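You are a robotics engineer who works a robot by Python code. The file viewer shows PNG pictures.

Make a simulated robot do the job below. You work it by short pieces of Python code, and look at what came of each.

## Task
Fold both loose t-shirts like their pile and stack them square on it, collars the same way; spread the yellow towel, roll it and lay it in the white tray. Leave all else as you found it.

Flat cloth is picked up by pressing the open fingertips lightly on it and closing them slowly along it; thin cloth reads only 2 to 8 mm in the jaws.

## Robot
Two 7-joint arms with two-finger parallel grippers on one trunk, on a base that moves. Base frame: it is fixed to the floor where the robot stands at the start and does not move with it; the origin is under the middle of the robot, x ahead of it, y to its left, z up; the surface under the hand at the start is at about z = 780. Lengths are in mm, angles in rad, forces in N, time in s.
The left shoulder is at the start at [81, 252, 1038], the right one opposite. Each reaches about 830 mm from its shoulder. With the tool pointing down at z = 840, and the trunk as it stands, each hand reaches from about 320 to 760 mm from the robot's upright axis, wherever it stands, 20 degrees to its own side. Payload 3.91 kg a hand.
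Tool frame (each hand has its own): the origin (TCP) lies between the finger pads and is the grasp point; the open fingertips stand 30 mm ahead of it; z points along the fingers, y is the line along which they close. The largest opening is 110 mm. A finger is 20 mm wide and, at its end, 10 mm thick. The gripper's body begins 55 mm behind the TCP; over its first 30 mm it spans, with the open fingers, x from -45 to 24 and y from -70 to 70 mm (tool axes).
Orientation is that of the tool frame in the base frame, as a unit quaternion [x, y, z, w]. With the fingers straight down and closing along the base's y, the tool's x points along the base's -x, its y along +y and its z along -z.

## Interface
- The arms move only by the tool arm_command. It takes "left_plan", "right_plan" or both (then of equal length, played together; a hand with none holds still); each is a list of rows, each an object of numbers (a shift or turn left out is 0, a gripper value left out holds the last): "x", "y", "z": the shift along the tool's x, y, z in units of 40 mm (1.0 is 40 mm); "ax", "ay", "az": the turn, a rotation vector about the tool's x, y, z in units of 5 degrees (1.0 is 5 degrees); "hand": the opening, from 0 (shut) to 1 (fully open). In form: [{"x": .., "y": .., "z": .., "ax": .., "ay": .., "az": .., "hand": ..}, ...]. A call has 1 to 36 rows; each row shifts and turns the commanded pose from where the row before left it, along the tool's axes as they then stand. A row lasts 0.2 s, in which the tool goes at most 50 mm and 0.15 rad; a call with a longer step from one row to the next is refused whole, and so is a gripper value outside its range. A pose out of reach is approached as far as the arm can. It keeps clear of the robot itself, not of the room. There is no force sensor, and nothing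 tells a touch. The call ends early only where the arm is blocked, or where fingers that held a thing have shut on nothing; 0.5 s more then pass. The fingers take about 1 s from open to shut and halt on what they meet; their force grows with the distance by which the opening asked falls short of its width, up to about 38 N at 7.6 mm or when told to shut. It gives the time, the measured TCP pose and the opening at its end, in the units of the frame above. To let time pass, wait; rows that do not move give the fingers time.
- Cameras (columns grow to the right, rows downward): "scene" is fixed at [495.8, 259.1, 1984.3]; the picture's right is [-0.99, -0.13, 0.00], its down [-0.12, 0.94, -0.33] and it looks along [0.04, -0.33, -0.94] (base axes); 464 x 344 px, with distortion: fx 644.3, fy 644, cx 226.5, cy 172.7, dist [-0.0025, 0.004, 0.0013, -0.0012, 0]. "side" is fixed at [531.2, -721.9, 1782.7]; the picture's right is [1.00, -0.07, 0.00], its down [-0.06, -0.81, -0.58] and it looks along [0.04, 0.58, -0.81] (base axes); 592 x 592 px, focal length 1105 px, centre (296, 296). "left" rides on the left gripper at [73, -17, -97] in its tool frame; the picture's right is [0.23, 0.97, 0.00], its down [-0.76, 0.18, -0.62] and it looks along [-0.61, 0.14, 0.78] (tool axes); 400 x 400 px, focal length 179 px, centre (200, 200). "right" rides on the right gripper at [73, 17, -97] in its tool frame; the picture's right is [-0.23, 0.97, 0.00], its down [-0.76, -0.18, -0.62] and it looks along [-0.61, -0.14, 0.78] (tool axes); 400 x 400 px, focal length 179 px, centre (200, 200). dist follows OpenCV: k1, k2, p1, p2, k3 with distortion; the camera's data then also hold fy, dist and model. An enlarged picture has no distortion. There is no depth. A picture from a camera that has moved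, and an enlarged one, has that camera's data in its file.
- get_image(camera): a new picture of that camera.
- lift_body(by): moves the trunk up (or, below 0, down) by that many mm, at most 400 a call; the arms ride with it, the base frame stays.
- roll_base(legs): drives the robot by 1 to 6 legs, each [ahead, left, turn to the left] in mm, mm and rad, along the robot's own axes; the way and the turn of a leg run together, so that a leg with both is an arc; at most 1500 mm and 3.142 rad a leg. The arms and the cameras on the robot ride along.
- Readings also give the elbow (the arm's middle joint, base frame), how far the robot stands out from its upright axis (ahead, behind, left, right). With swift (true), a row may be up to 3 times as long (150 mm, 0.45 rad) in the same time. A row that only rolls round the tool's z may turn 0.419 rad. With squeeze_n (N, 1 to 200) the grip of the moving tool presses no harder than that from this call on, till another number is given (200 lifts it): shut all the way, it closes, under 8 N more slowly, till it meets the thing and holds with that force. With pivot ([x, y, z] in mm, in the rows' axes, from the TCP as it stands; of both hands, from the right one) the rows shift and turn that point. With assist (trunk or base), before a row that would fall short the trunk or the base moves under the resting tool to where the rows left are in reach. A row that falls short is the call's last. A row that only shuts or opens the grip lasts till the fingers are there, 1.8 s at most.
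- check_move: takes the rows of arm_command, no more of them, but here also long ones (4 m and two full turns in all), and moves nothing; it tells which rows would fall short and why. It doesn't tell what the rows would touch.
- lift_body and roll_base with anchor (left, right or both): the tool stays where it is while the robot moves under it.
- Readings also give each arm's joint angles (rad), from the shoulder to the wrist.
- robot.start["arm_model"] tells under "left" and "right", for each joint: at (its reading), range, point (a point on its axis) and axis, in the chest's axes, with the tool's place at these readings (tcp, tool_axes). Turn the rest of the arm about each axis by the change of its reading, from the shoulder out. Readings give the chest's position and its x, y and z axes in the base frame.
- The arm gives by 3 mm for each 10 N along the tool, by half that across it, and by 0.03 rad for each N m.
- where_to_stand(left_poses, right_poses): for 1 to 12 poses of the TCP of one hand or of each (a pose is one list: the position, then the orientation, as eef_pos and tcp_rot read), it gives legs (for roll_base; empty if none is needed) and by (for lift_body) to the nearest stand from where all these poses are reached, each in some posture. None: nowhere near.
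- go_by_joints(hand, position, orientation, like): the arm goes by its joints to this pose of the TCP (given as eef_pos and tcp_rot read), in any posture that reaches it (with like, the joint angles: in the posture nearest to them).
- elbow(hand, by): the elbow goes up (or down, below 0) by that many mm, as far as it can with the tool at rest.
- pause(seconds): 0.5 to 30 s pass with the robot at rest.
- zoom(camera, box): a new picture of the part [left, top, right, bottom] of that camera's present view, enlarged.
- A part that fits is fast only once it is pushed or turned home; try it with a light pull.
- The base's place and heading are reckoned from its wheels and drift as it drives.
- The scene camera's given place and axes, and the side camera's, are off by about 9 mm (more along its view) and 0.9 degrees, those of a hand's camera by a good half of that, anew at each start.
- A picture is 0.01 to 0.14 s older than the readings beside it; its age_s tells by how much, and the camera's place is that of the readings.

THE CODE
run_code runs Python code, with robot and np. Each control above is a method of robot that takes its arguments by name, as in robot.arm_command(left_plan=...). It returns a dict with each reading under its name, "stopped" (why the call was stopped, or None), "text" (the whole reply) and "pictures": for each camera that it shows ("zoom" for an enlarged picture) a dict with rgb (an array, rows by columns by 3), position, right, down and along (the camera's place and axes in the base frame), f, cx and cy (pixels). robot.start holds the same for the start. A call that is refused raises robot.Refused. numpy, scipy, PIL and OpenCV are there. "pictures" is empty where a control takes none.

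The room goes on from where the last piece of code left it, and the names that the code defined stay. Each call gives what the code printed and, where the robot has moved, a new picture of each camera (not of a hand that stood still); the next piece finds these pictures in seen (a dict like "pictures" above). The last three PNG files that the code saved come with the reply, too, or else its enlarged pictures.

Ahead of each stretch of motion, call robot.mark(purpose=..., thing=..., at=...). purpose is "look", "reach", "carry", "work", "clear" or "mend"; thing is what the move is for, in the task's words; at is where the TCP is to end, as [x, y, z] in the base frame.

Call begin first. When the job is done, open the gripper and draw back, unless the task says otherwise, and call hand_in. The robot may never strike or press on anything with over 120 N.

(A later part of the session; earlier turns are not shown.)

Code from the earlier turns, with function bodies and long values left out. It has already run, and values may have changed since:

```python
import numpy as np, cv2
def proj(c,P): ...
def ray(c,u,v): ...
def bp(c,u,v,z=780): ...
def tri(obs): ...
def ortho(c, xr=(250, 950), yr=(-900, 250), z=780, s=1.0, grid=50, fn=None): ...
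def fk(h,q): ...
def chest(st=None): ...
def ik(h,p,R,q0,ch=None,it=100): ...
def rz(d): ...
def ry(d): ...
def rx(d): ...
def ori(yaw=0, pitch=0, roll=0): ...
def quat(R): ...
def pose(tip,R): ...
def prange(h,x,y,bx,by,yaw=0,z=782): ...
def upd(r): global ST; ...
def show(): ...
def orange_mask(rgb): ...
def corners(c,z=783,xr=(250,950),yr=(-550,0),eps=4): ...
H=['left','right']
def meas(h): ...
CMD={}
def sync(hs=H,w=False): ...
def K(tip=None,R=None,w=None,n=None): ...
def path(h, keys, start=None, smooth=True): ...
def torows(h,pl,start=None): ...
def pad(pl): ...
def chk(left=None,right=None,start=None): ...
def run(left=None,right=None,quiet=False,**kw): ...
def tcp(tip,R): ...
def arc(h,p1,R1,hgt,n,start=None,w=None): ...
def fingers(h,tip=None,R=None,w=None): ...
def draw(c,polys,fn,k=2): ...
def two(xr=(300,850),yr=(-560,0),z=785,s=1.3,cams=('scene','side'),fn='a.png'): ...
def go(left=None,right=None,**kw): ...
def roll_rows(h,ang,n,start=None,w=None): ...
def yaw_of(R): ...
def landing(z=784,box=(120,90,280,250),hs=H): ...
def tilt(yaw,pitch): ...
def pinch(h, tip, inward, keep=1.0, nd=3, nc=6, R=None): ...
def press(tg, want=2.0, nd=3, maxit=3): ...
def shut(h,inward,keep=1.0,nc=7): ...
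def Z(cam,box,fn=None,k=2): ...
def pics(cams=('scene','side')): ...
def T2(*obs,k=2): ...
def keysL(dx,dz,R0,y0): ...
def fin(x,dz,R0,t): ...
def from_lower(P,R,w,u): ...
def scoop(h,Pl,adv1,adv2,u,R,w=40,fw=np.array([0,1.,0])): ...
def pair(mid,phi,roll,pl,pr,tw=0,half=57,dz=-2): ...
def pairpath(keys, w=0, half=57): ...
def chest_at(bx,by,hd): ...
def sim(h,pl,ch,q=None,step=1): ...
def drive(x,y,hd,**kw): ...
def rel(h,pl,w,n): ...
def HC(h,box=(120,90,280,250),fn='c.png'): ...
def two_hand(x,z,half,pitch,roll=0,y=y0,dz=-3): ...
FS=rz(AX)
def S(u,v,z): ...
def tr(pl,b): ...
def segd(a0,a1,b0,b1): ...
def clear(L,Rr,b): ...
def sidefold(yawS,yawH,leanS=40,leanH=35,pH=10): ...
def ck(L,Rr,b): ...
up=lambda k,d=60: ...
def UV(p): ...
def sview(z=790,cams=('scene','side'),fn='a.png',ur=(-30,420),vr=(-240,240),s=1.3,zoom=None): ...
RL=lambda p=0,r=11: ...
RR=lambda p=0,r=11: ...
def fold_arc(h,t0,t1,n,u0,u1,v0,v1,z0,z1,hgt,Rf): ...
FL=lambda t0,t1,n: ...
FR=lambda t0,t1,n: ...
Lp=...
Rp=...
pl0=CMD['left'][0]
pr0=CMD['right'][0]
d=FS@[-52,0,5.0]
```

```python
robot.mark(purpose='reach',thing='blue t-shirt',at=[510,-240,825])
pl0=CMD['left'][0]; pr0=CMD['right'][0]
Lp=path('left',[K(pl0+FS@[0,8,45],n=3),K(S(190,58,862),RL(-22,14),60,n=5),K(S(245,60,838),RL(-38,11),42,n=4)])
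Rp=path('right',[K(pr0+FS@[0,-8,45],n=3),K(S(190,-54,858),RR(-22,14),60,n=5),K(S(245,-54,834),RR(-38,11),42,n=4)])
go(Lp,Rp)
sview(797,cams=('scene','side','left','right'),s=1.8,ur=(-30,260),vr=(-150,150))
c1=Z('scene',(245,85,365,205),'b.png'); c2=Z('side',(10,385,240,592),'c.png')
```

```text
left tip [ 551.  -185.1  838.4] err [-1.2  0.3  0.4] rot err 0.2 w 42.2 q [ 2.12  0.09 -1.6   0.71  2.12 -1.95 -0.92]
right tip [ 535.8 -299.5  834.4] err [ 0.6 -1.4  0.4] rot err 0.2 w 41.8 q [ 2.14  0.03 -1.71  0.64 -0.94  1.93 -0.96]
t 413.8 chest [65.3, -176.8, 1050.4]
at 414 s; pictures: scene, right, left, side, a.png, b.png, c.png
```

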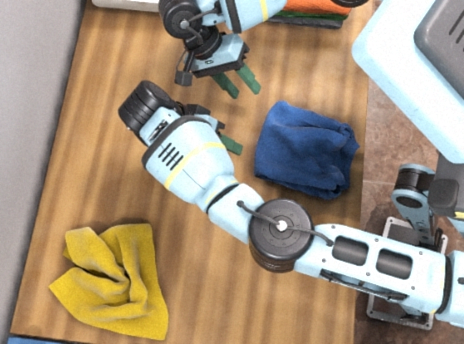

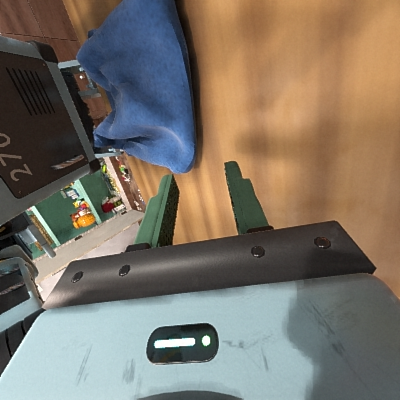

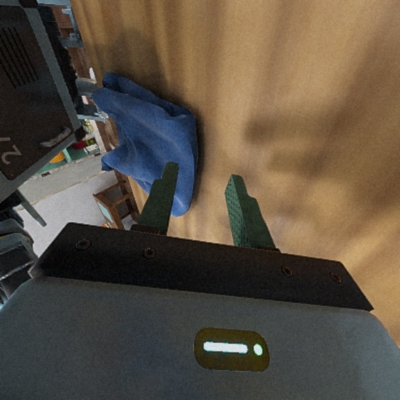

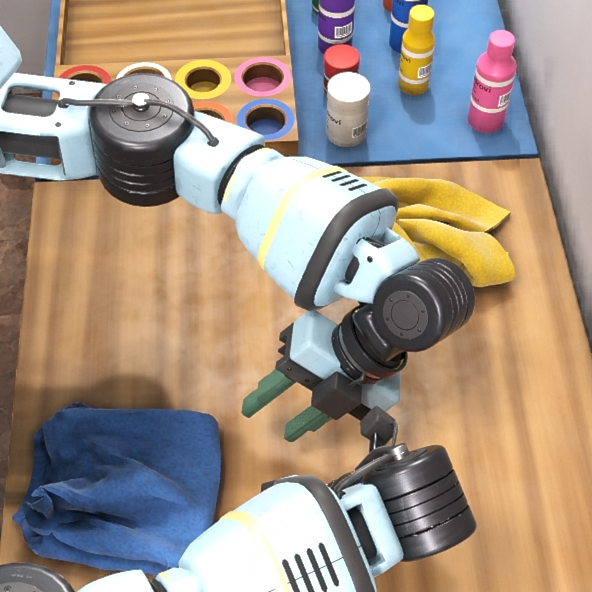

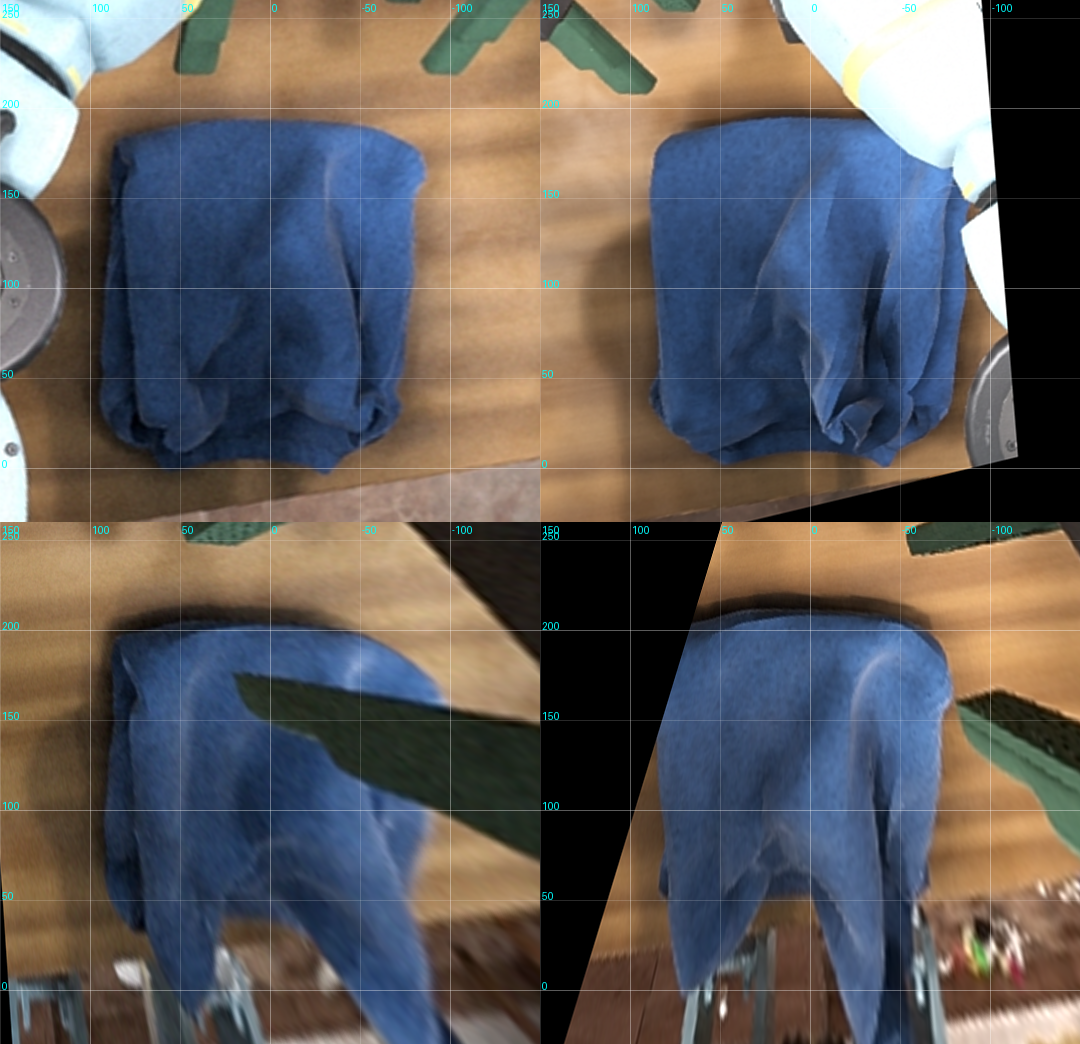

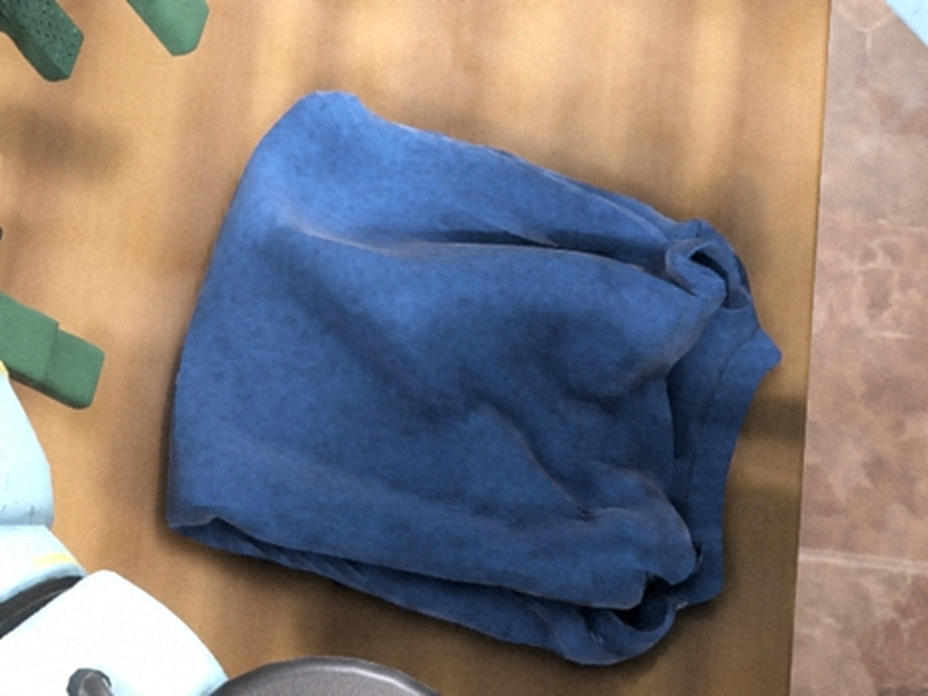

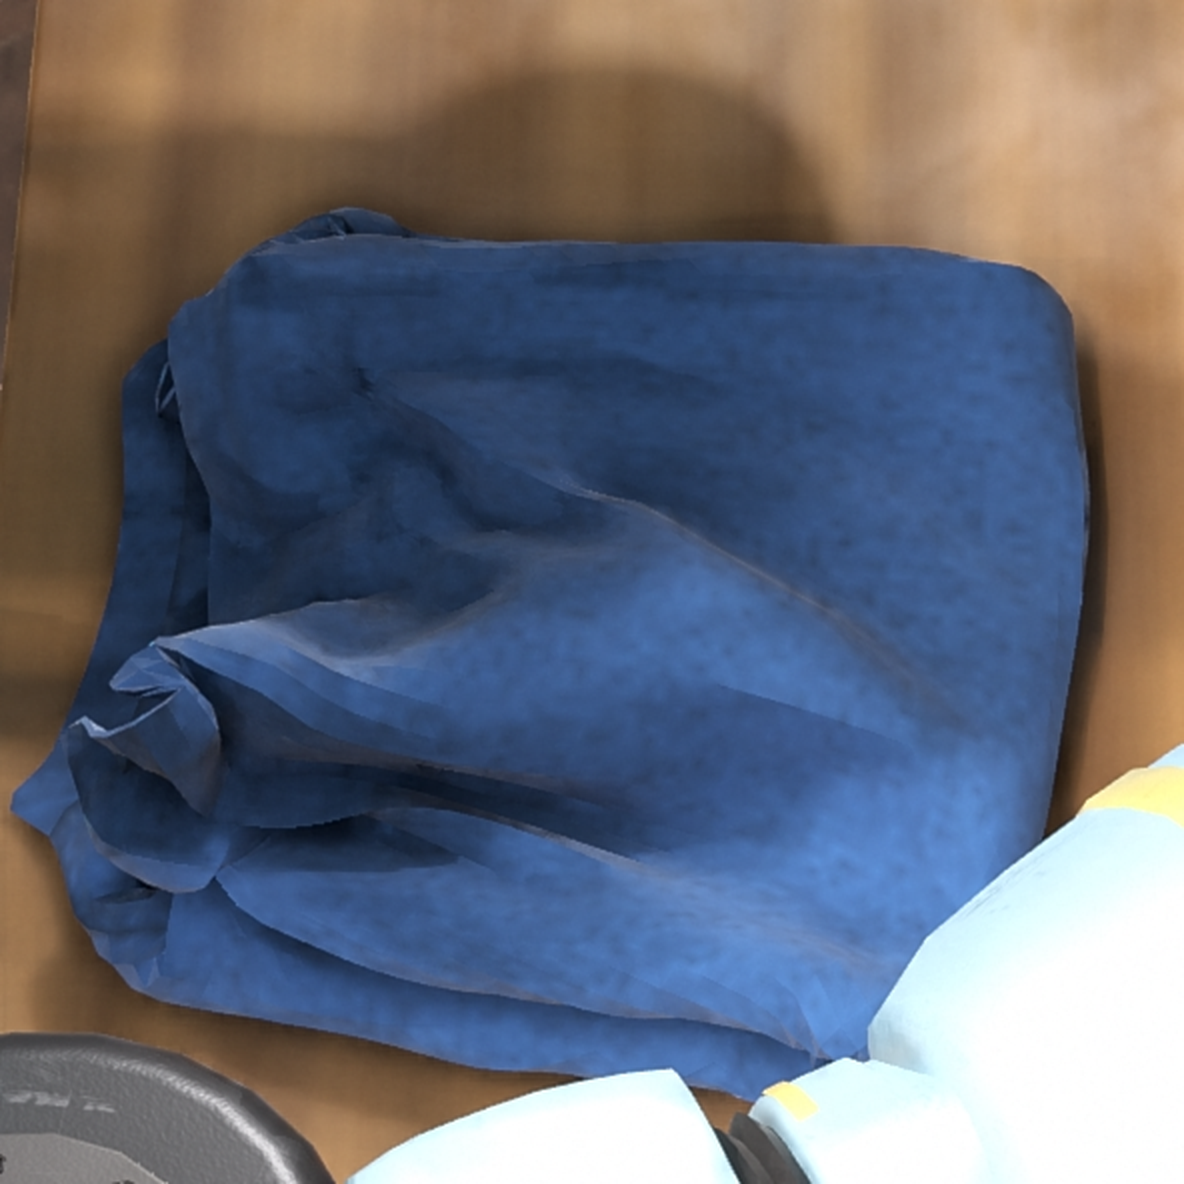

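```python
for nm,a_,b_ in [('bunch a',(722,297),(158,643)),('bunch b',(695,240),(78,720)),('bunch c',(668,258),(200,720)),('left hem',(697,560),(170,330)),('hem mid',(668,400),(208,560)),('collar tip',(780,357),(12,805))]:
    p,e=T2((c1,a_),(c2,b_)); print(nm,UV(p),e)
c4=HC('right',(30,0,230,200),fn='c.png'); c3=HC('left',(60,50,240,230),fn='b.png')
```

```text
bunch a [ 28.4 -27.1 838. ] 4.3
bunch b [ 31.1 -44.9 845. ] 7.0
bunch c [ 43.3 -39.  834. ] 0.8
left hem [ 11.2  53.3 808. ] 1.4
hem mid [ 32.1   1.8 814. ] 0.0
collar tip [ -3.5 -36.9 783. ] 0.6
at 414 s; pictures: c.png, b.png
```

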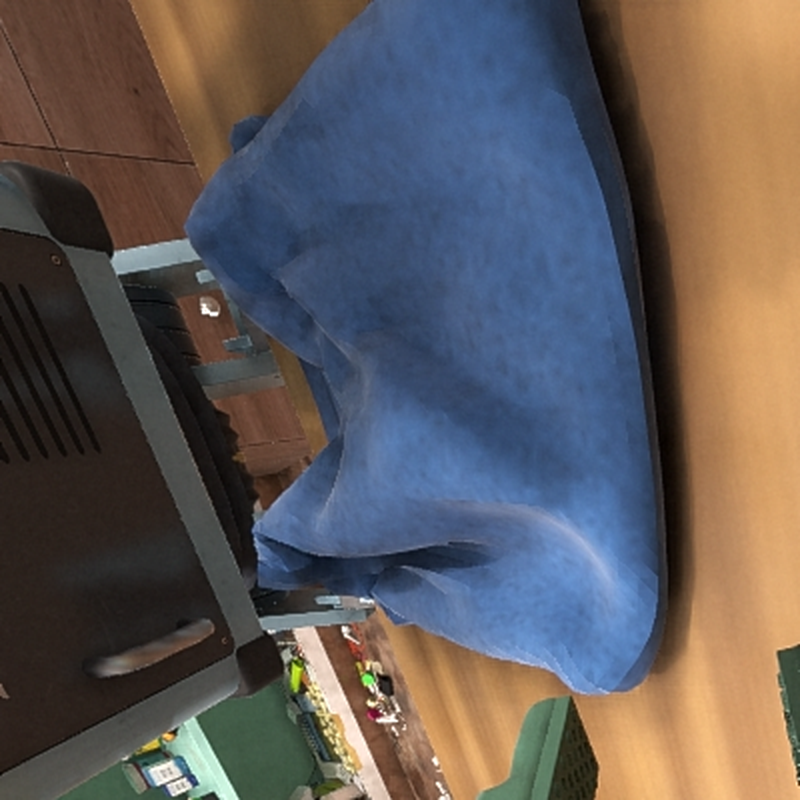

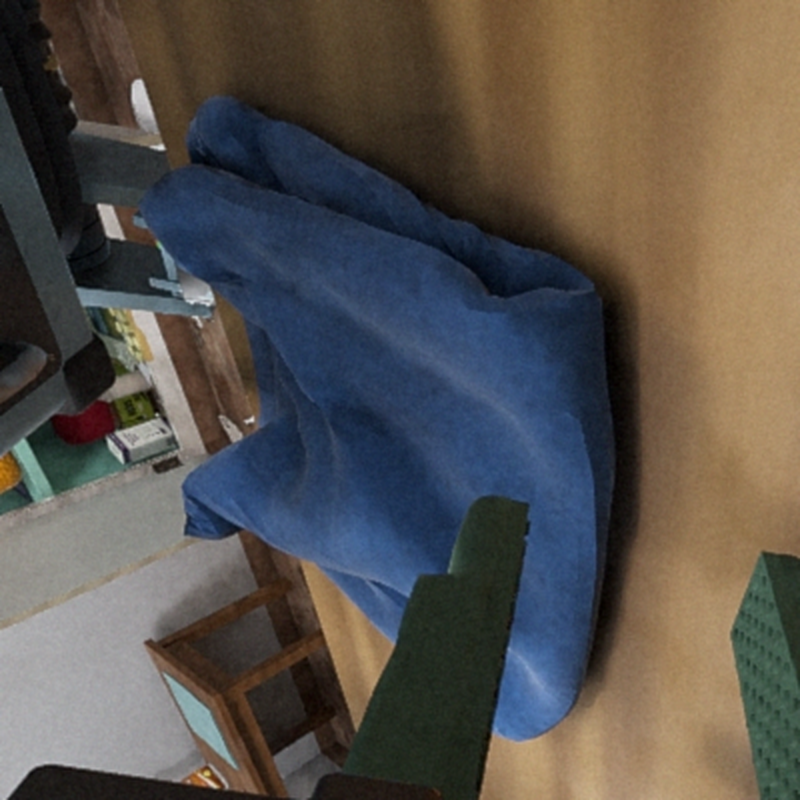

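```python
robot.mark(purpose='work',thing='blue t-shirt',at=[345,-245,820])
a=np.array([-0.45,-0.893,0]); Rsp=FS@ori(-27,0,-5)
go(None,path('right',[K(S(160,-35,880),FS@tilt(-65,-18),10,n=6),K(S(72,14,862),Rsp,0,n=7),K(S(70,14,797),n=4)]),quiet=True)
press({'right':S(70,14,785)},want=1.2,nd=2,maxit=3)
p0=CMD['right'][0]
go(None,path('right',[K(p0+FS@a*43+[0,0,4.2],w=86,n=11),K(n=1)],smooth=False))
c1=Z('scene',(245,85,365,205),'b.png'); c4=HC('right',(40,40,360,360),fn='c.png'); c3=HC('left',(60,50,240,230),fn='a.png')
```

```text
held back {'right': np.float64(0.3)} {'right': np.float64(785.3)}
held back {'right': np.float64(1.3)} {'right': np.float64(783.8)}
right tip [ 348.5 -238.5  788. ] err [1.  1.2 1.3] rot err 0.4 w 85.8 q [ 2.29  0.23 -1.79  2.08 -1.49  1.4  -0.85]
t 422.0 chest [65.5, -176.6, 1049.7]
at 425 s; pictures: scene, right, side, b.png, c.png, a.png
```

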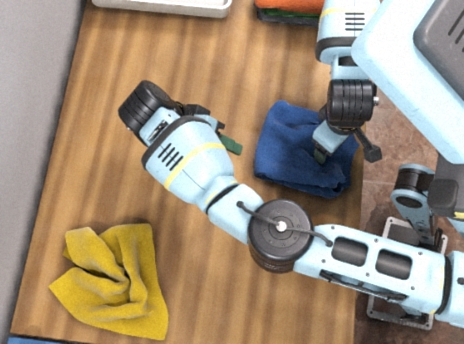

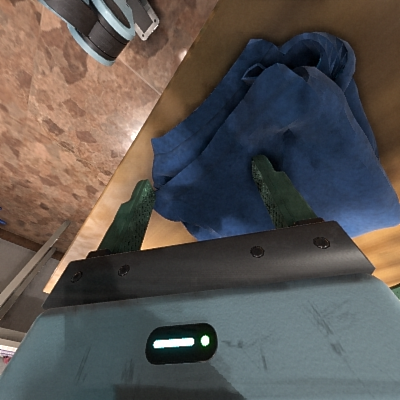

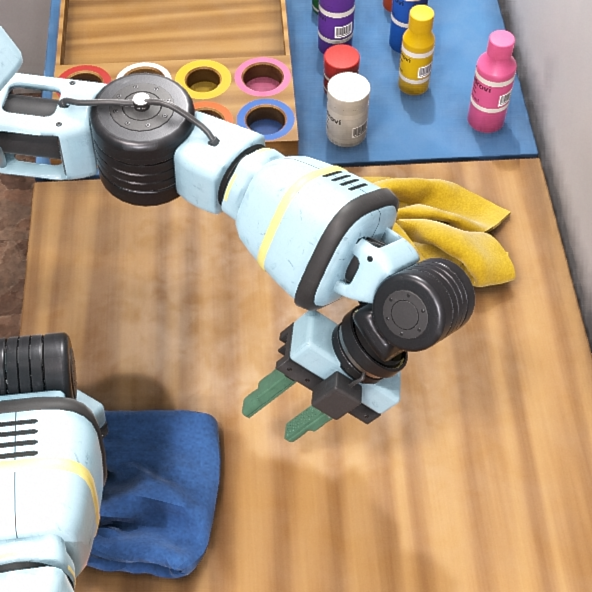

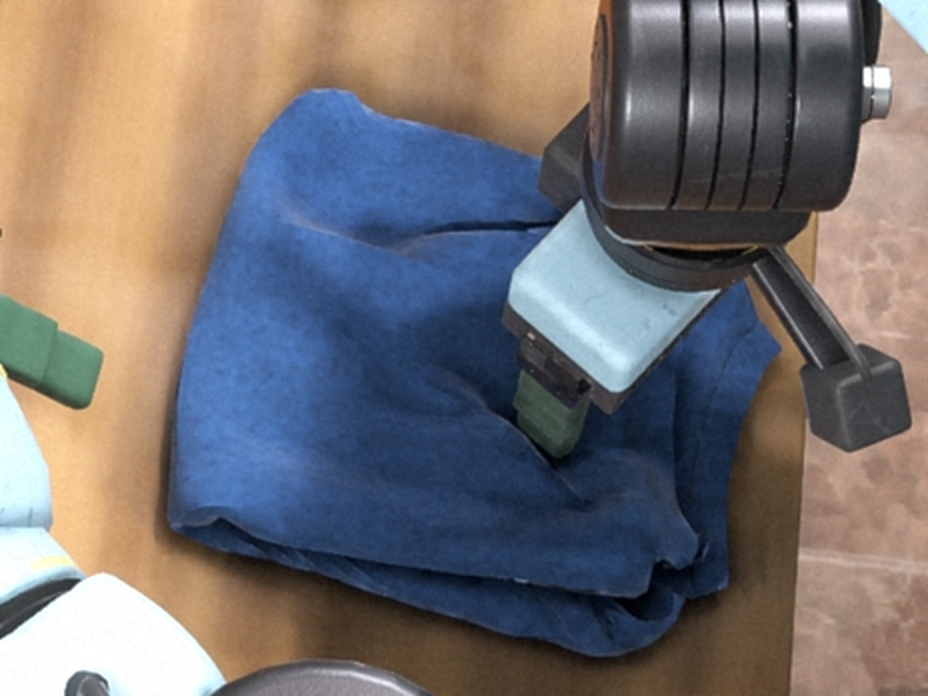

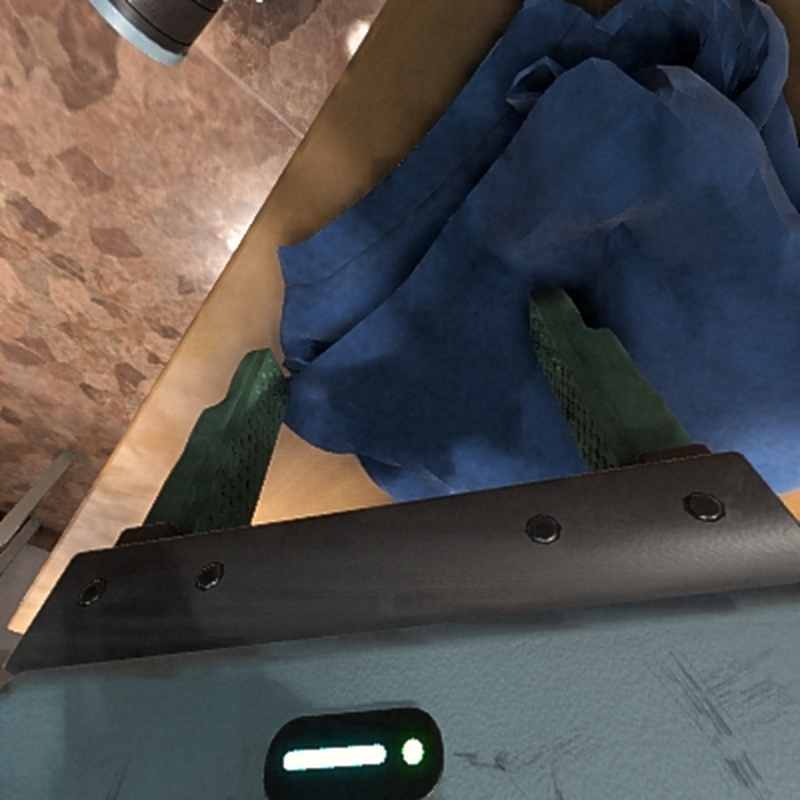

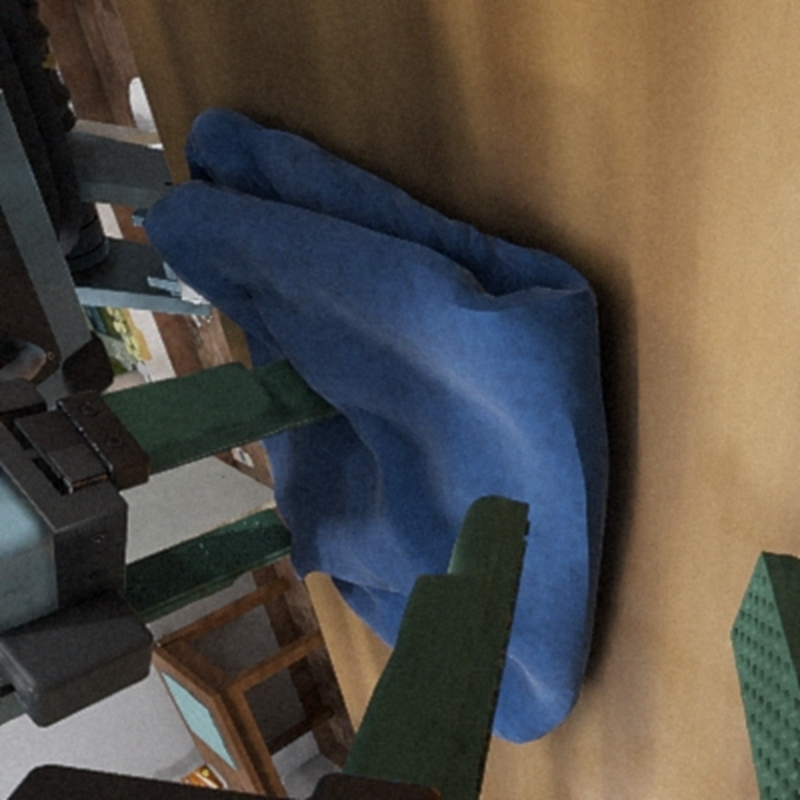

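```python
robot.mark(purpose='reach',thing='blue t-shirt',at=[510,-295,825])
p1=CMD['right'][0]
go(None,path('right',[K(p1+FS@a*5+[0,0,10],w=98,n=2),K(p1+FS@a*5+[0,0,62],n=3),K(S(160,-45,872),FS@rx(6)@tilt(-65,-18),60,n=7),K(S(245,-54,834),RR(-38,11),42,n=6)]))
sview(797,cams=('scene','side','left','right'),s=1.8,ur=(-30,260),vr=(-150,150))
c1=Z('scene',(245,85,365,205),'b.png'); c2=Z('side',(10,385,240,592),'c.png')
```

```text
right tip [ 534.6 -298.4  833.8] err [-0.6 -0.4 -0.2] rot err 0.4 w 42.2 q [ 2.15  0.03 -1.72  0.65 -0.93  1.92 -0.96]
t 430.3 chest [65.6, -176.5, 1049.1]
at 430 s; pictures: scene, right, side, a.png, b.png, c.png
```

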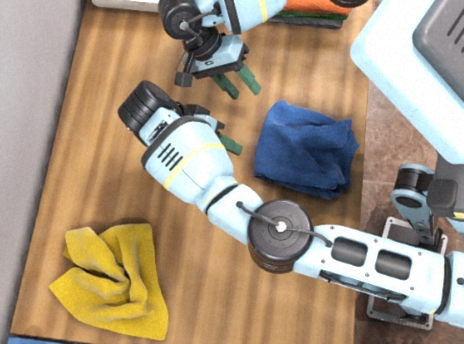

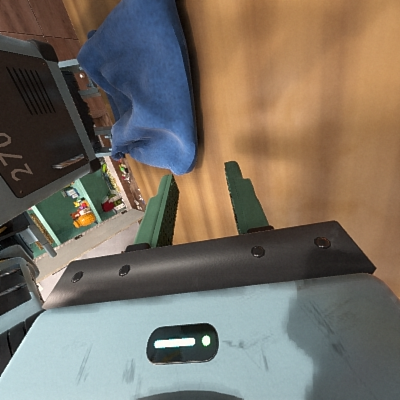

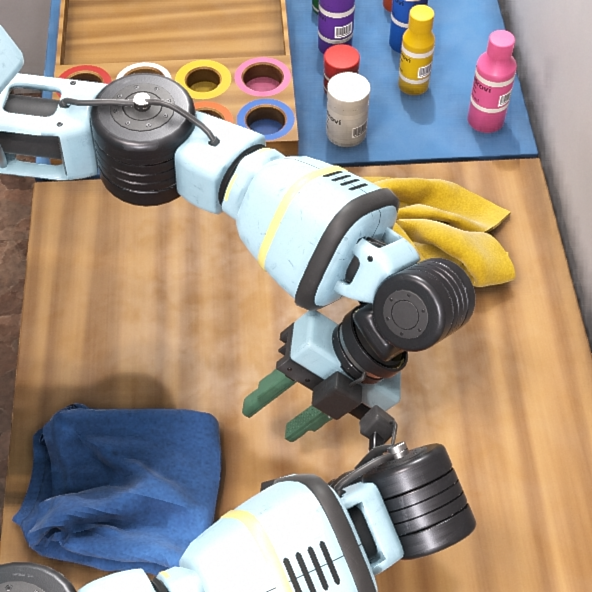

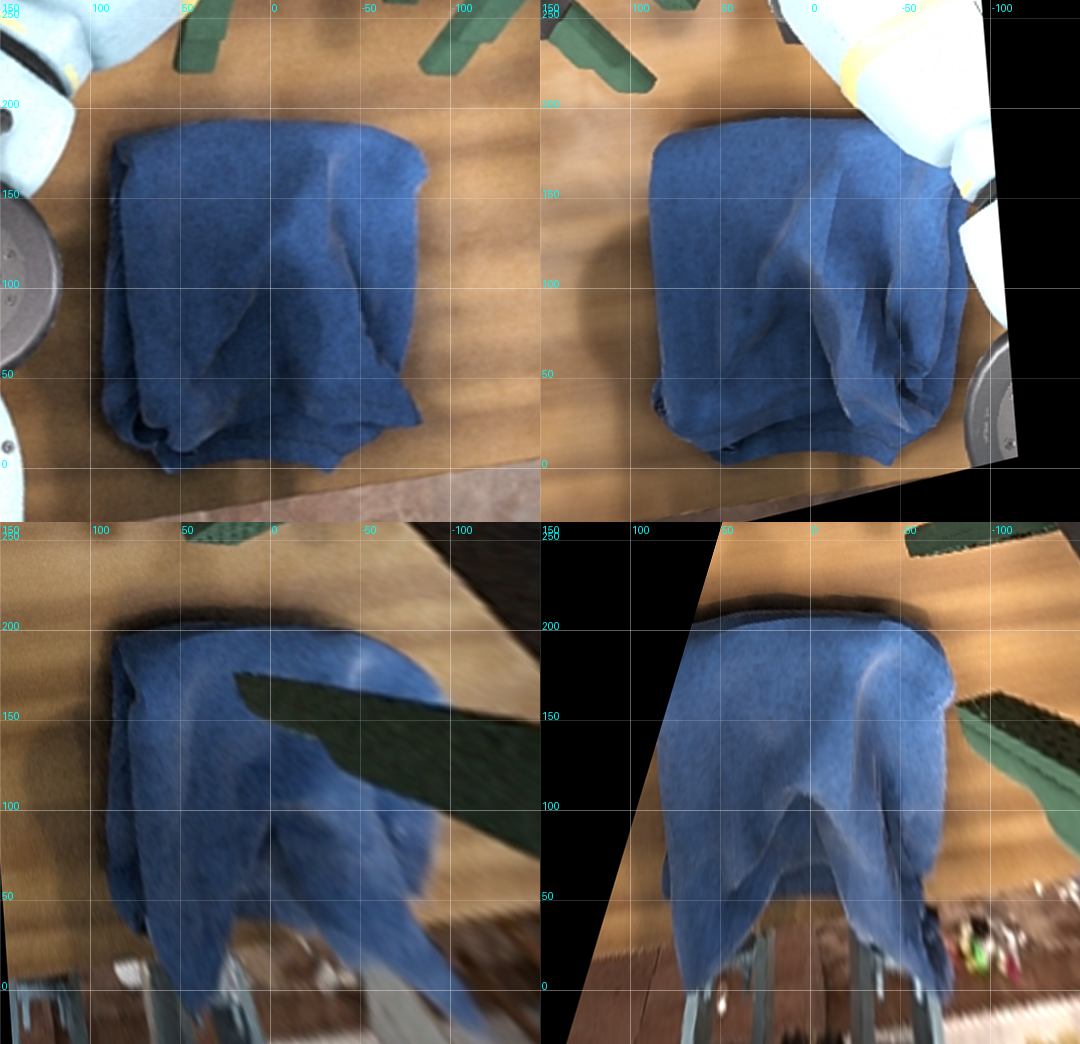

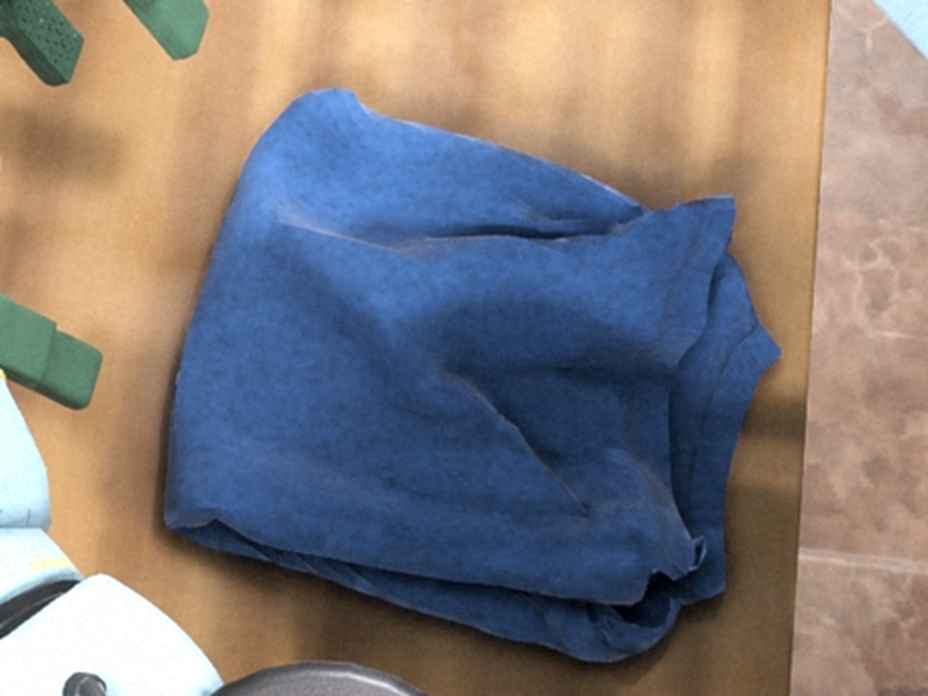

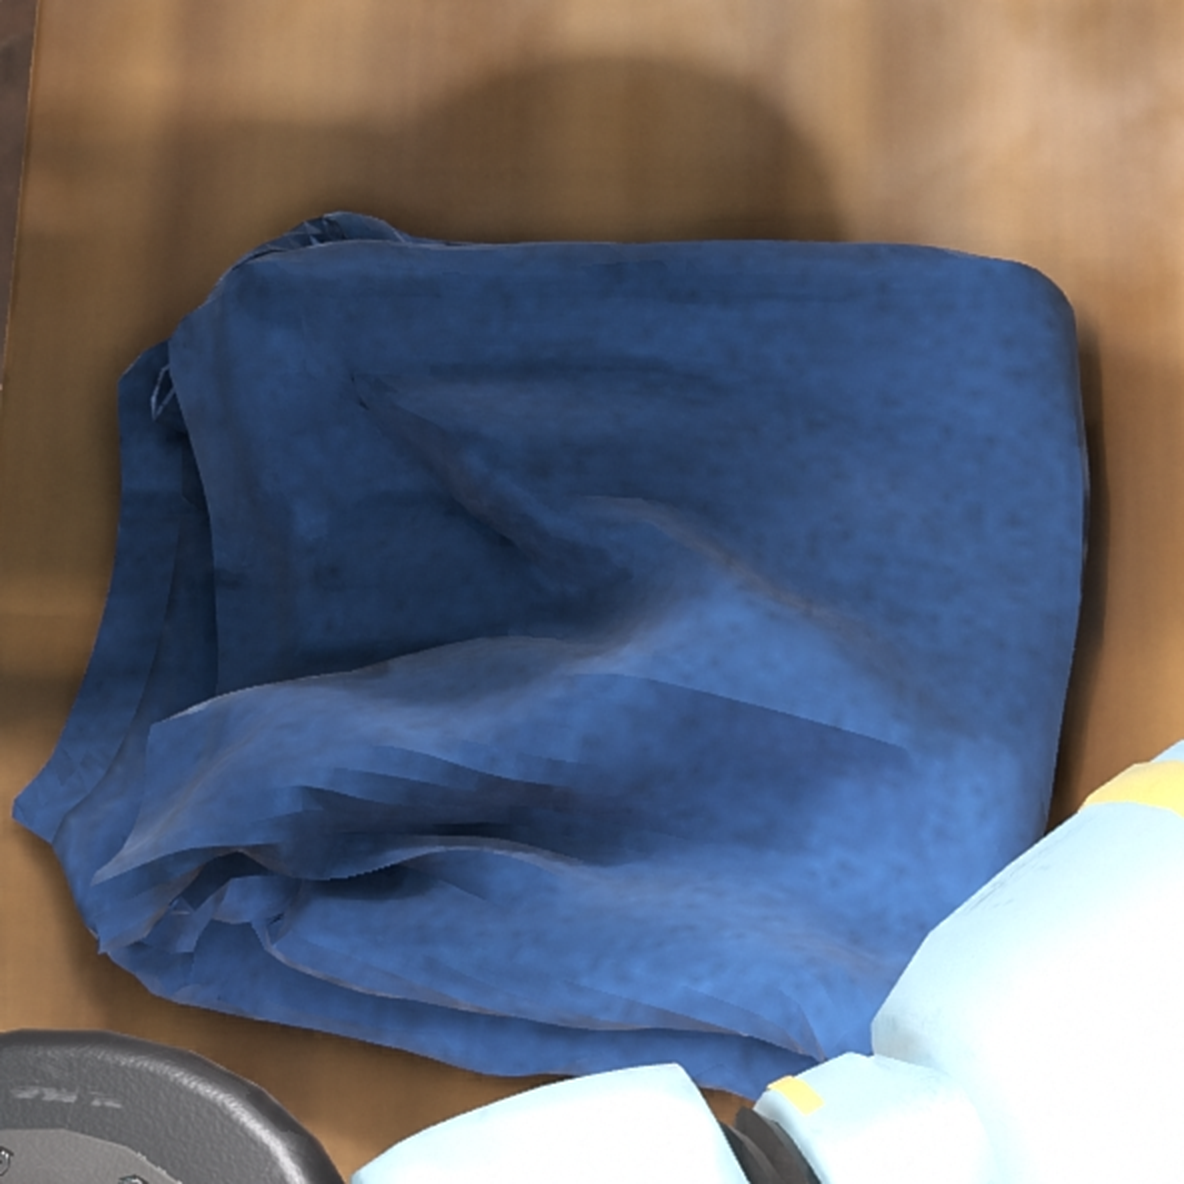

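```python
c1=Z('scene',(200,60,330,190)); draw(c1,[(f,'cyan') for h in H for f in fingers(h)],'a.png')
c2=Z('side',(170,350,330,510)); draw(c2,[(f,'cyan') for h in H for f in fingers(h)],'b.png')
```

```text
at 430 s; pictures: a.png, b.png
```

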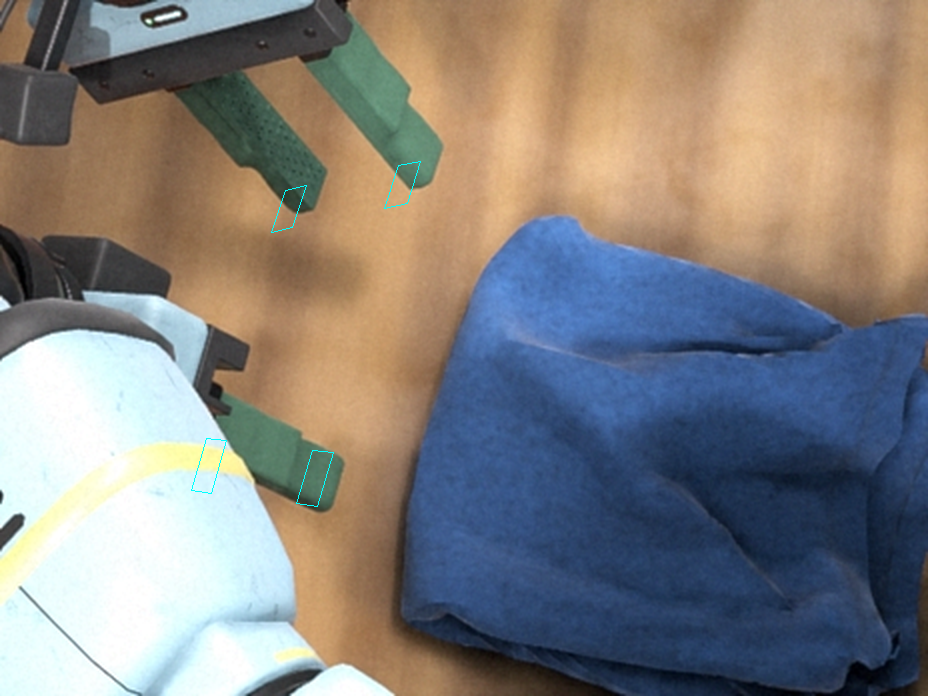

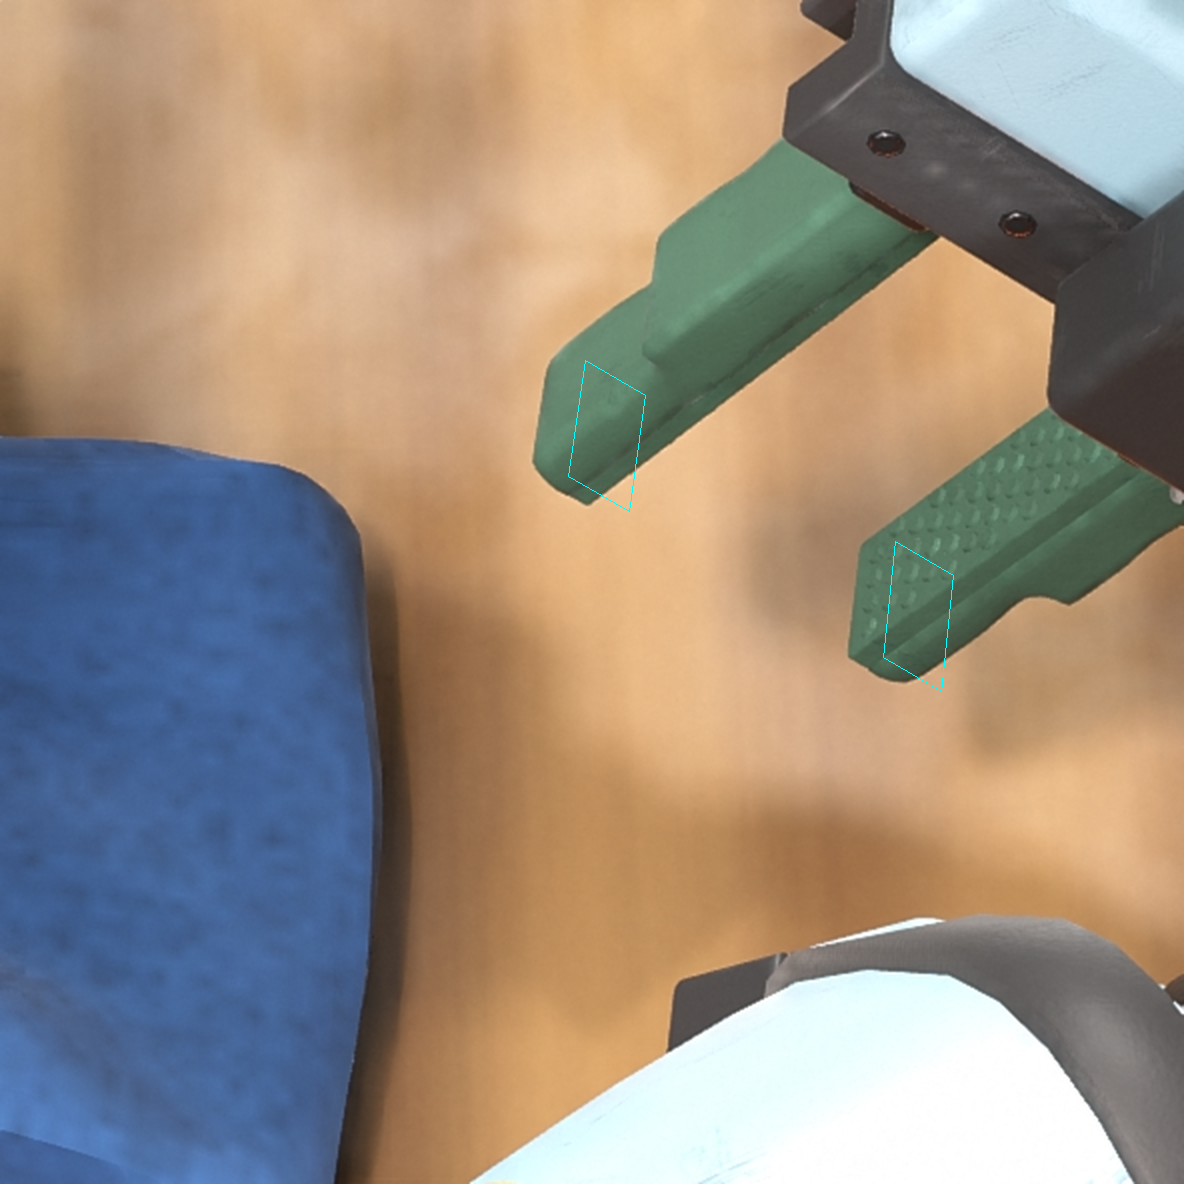

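```python
robot.mark(purpose='reach',thing='blue t-shirt',at=[495,-232,815])
fw=-FS[:,0]; Rl=RL(-38,11); Rr_=RR(-38,11)
Lp=scoop('left',S(200,59,789),12,10,-Rl[:,1],Rl,42,fw); Rp=scoop('right',S(200.5,-49,784),12,10,-Rr_[:,1],Rr_,42,fw)
Lp=path('left',[K(Lp[2][0]+FS@[8,0,10],n=3)])+path('left',[K(Lp[2][0],n=2)],start=(Lp[2][0]+FS@[8,0,10],Rl,42))+Lp[3:]
Rp=path('right',[K(Rp[2][0]+FS@[8,0,10],n=3)])+path('right',[K(Rp[2][0],n=2)],start=(Rp[2][0]+FS@[8,0,10],Rr_,42))+Rp[3:]
go(Lp,Rp)
c3=HC('left',(60,50,280,270),fn='a.png'); c4=HC('right',(40,20,300,280),fn='b.png')
print(UV(meas('left')[0]),UV(meas('right')[0]))
```

```text
left tip [ 482.7 -174.8  793.8] err [-0.5  0.7  2.7] rot err 0.3 w 6.7 q [ 2.06  0.3  -1.64  1.22  2.14 -1.73 -0.7 ]
right tip [ 467.4 -284.3  786.2] err [ 0.  -1.2  0.1] rot err 0.4 w 3.0 q [ 2.1   0.24 -1.75  1.17 -0.92  1.66 -0.74]
t 434.0 chest [65.1, -176.5, 1050.3]
[174.7  60.  793.8] [175.9 -50.6 786.2]
at 434 s; pictures: scene, right, left, side, a.png, b.png
```

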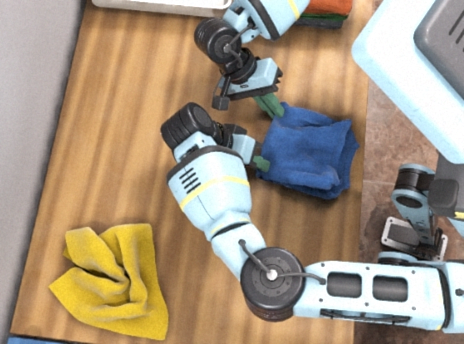

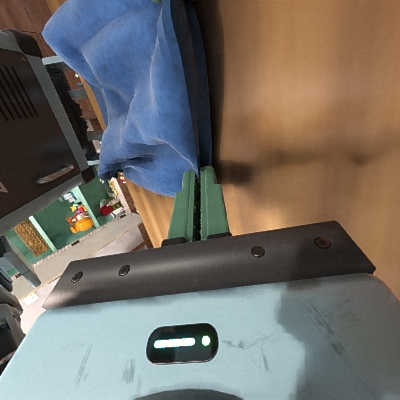

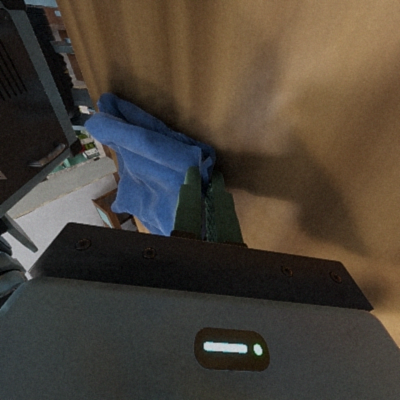

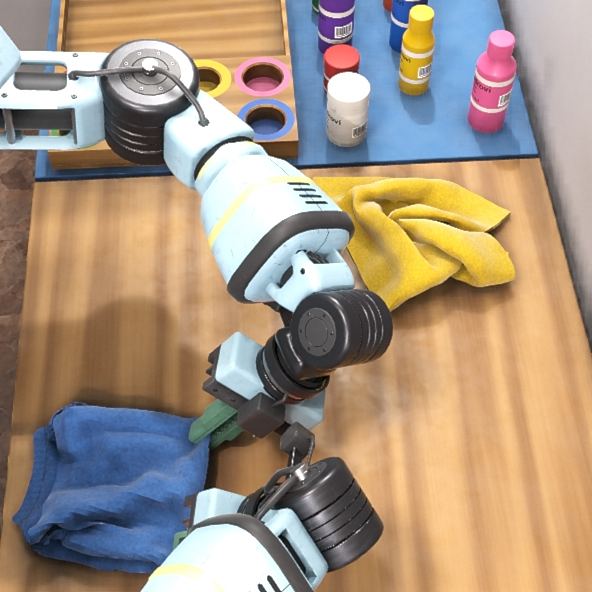

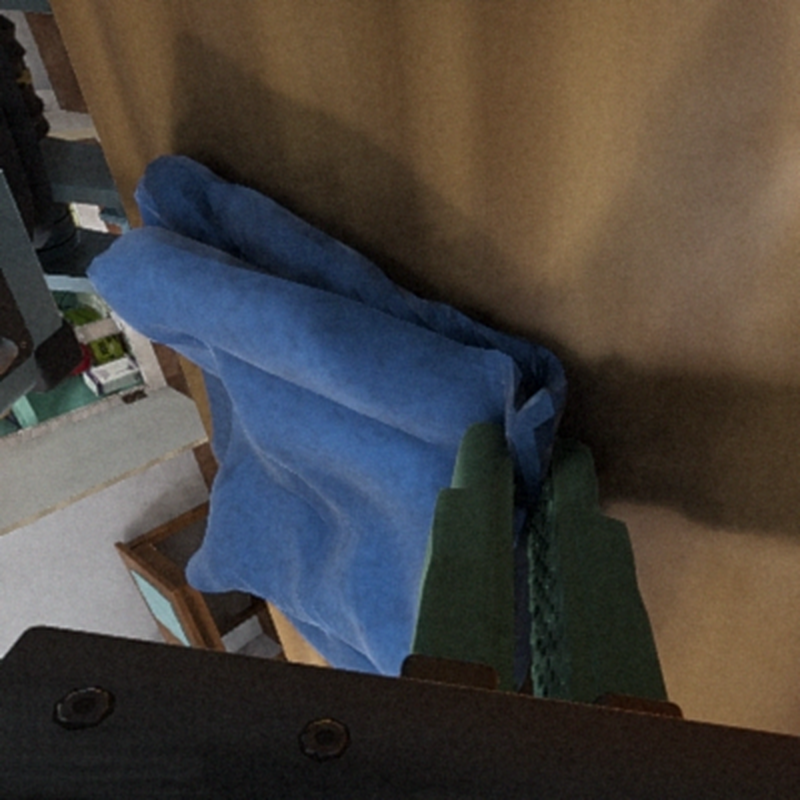

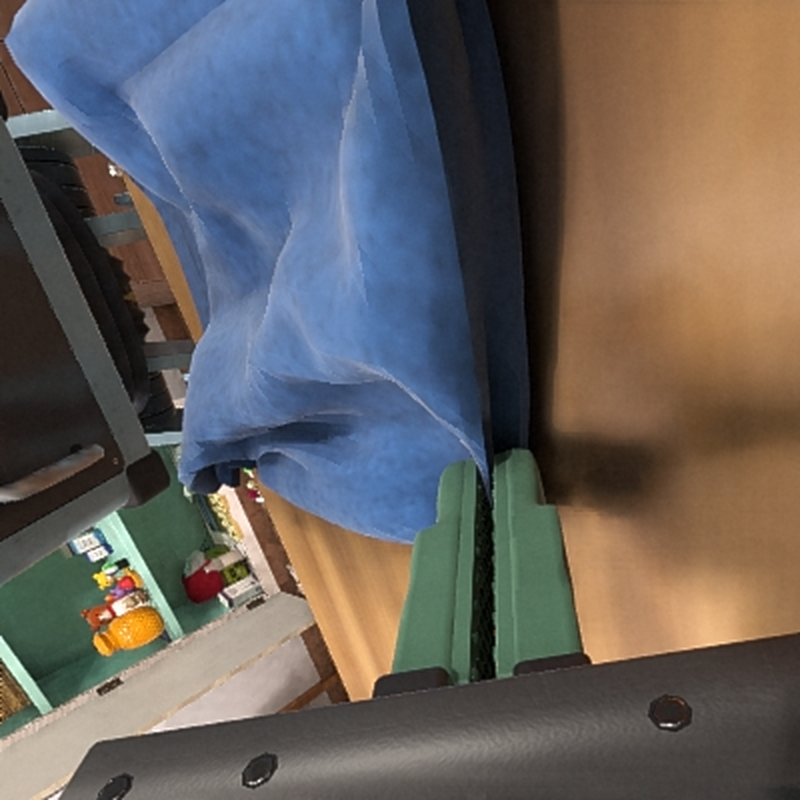

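```python
robot.mark(purpose='carry',thing='blue t-shirt',at=[350,-587,890])
ks=[(168,830,-32,3),(140,900,-18,4),(125,980,-4,4),(150,1075,8,5)]
Lp=path('left',[K(S(u,60,z),RL(p),0,n) for u,z,p,n in ks]); Rp=path('right',[K(S(u+1,-50.5,z-5),RR(p),0,n) for u,z,p,n in ks])
go(Lp,Rp)
c3=HC('left',(20,20,380,380),fn='a.png'); c4=HC('right',(20,0,380,360),fn='b.png'); c2=Z('side',(0,200,300,592),'c.png')
```

```text
left tip [ 457.8 -170.5 1075.4] err [-0.5  0.6  0.4] rot err 0.5 w 5.9 q [ 2.67  0.51 -1.41  1.79  2.01 -1.64 -0.18]
right tip [ 443.6 -281.1 1070.4] err [ 0.9 -0.6  0.4] rot err 0.2 w 3.0 q [ 2.67  0.46 -1.43  1.77 -1.14  1.61 -0.16]
t 437.6 chest [65.9, -177.0, 1049.2]
at 439 s; pictures: scene, right, left, side, a.png, b.png, c.png
```

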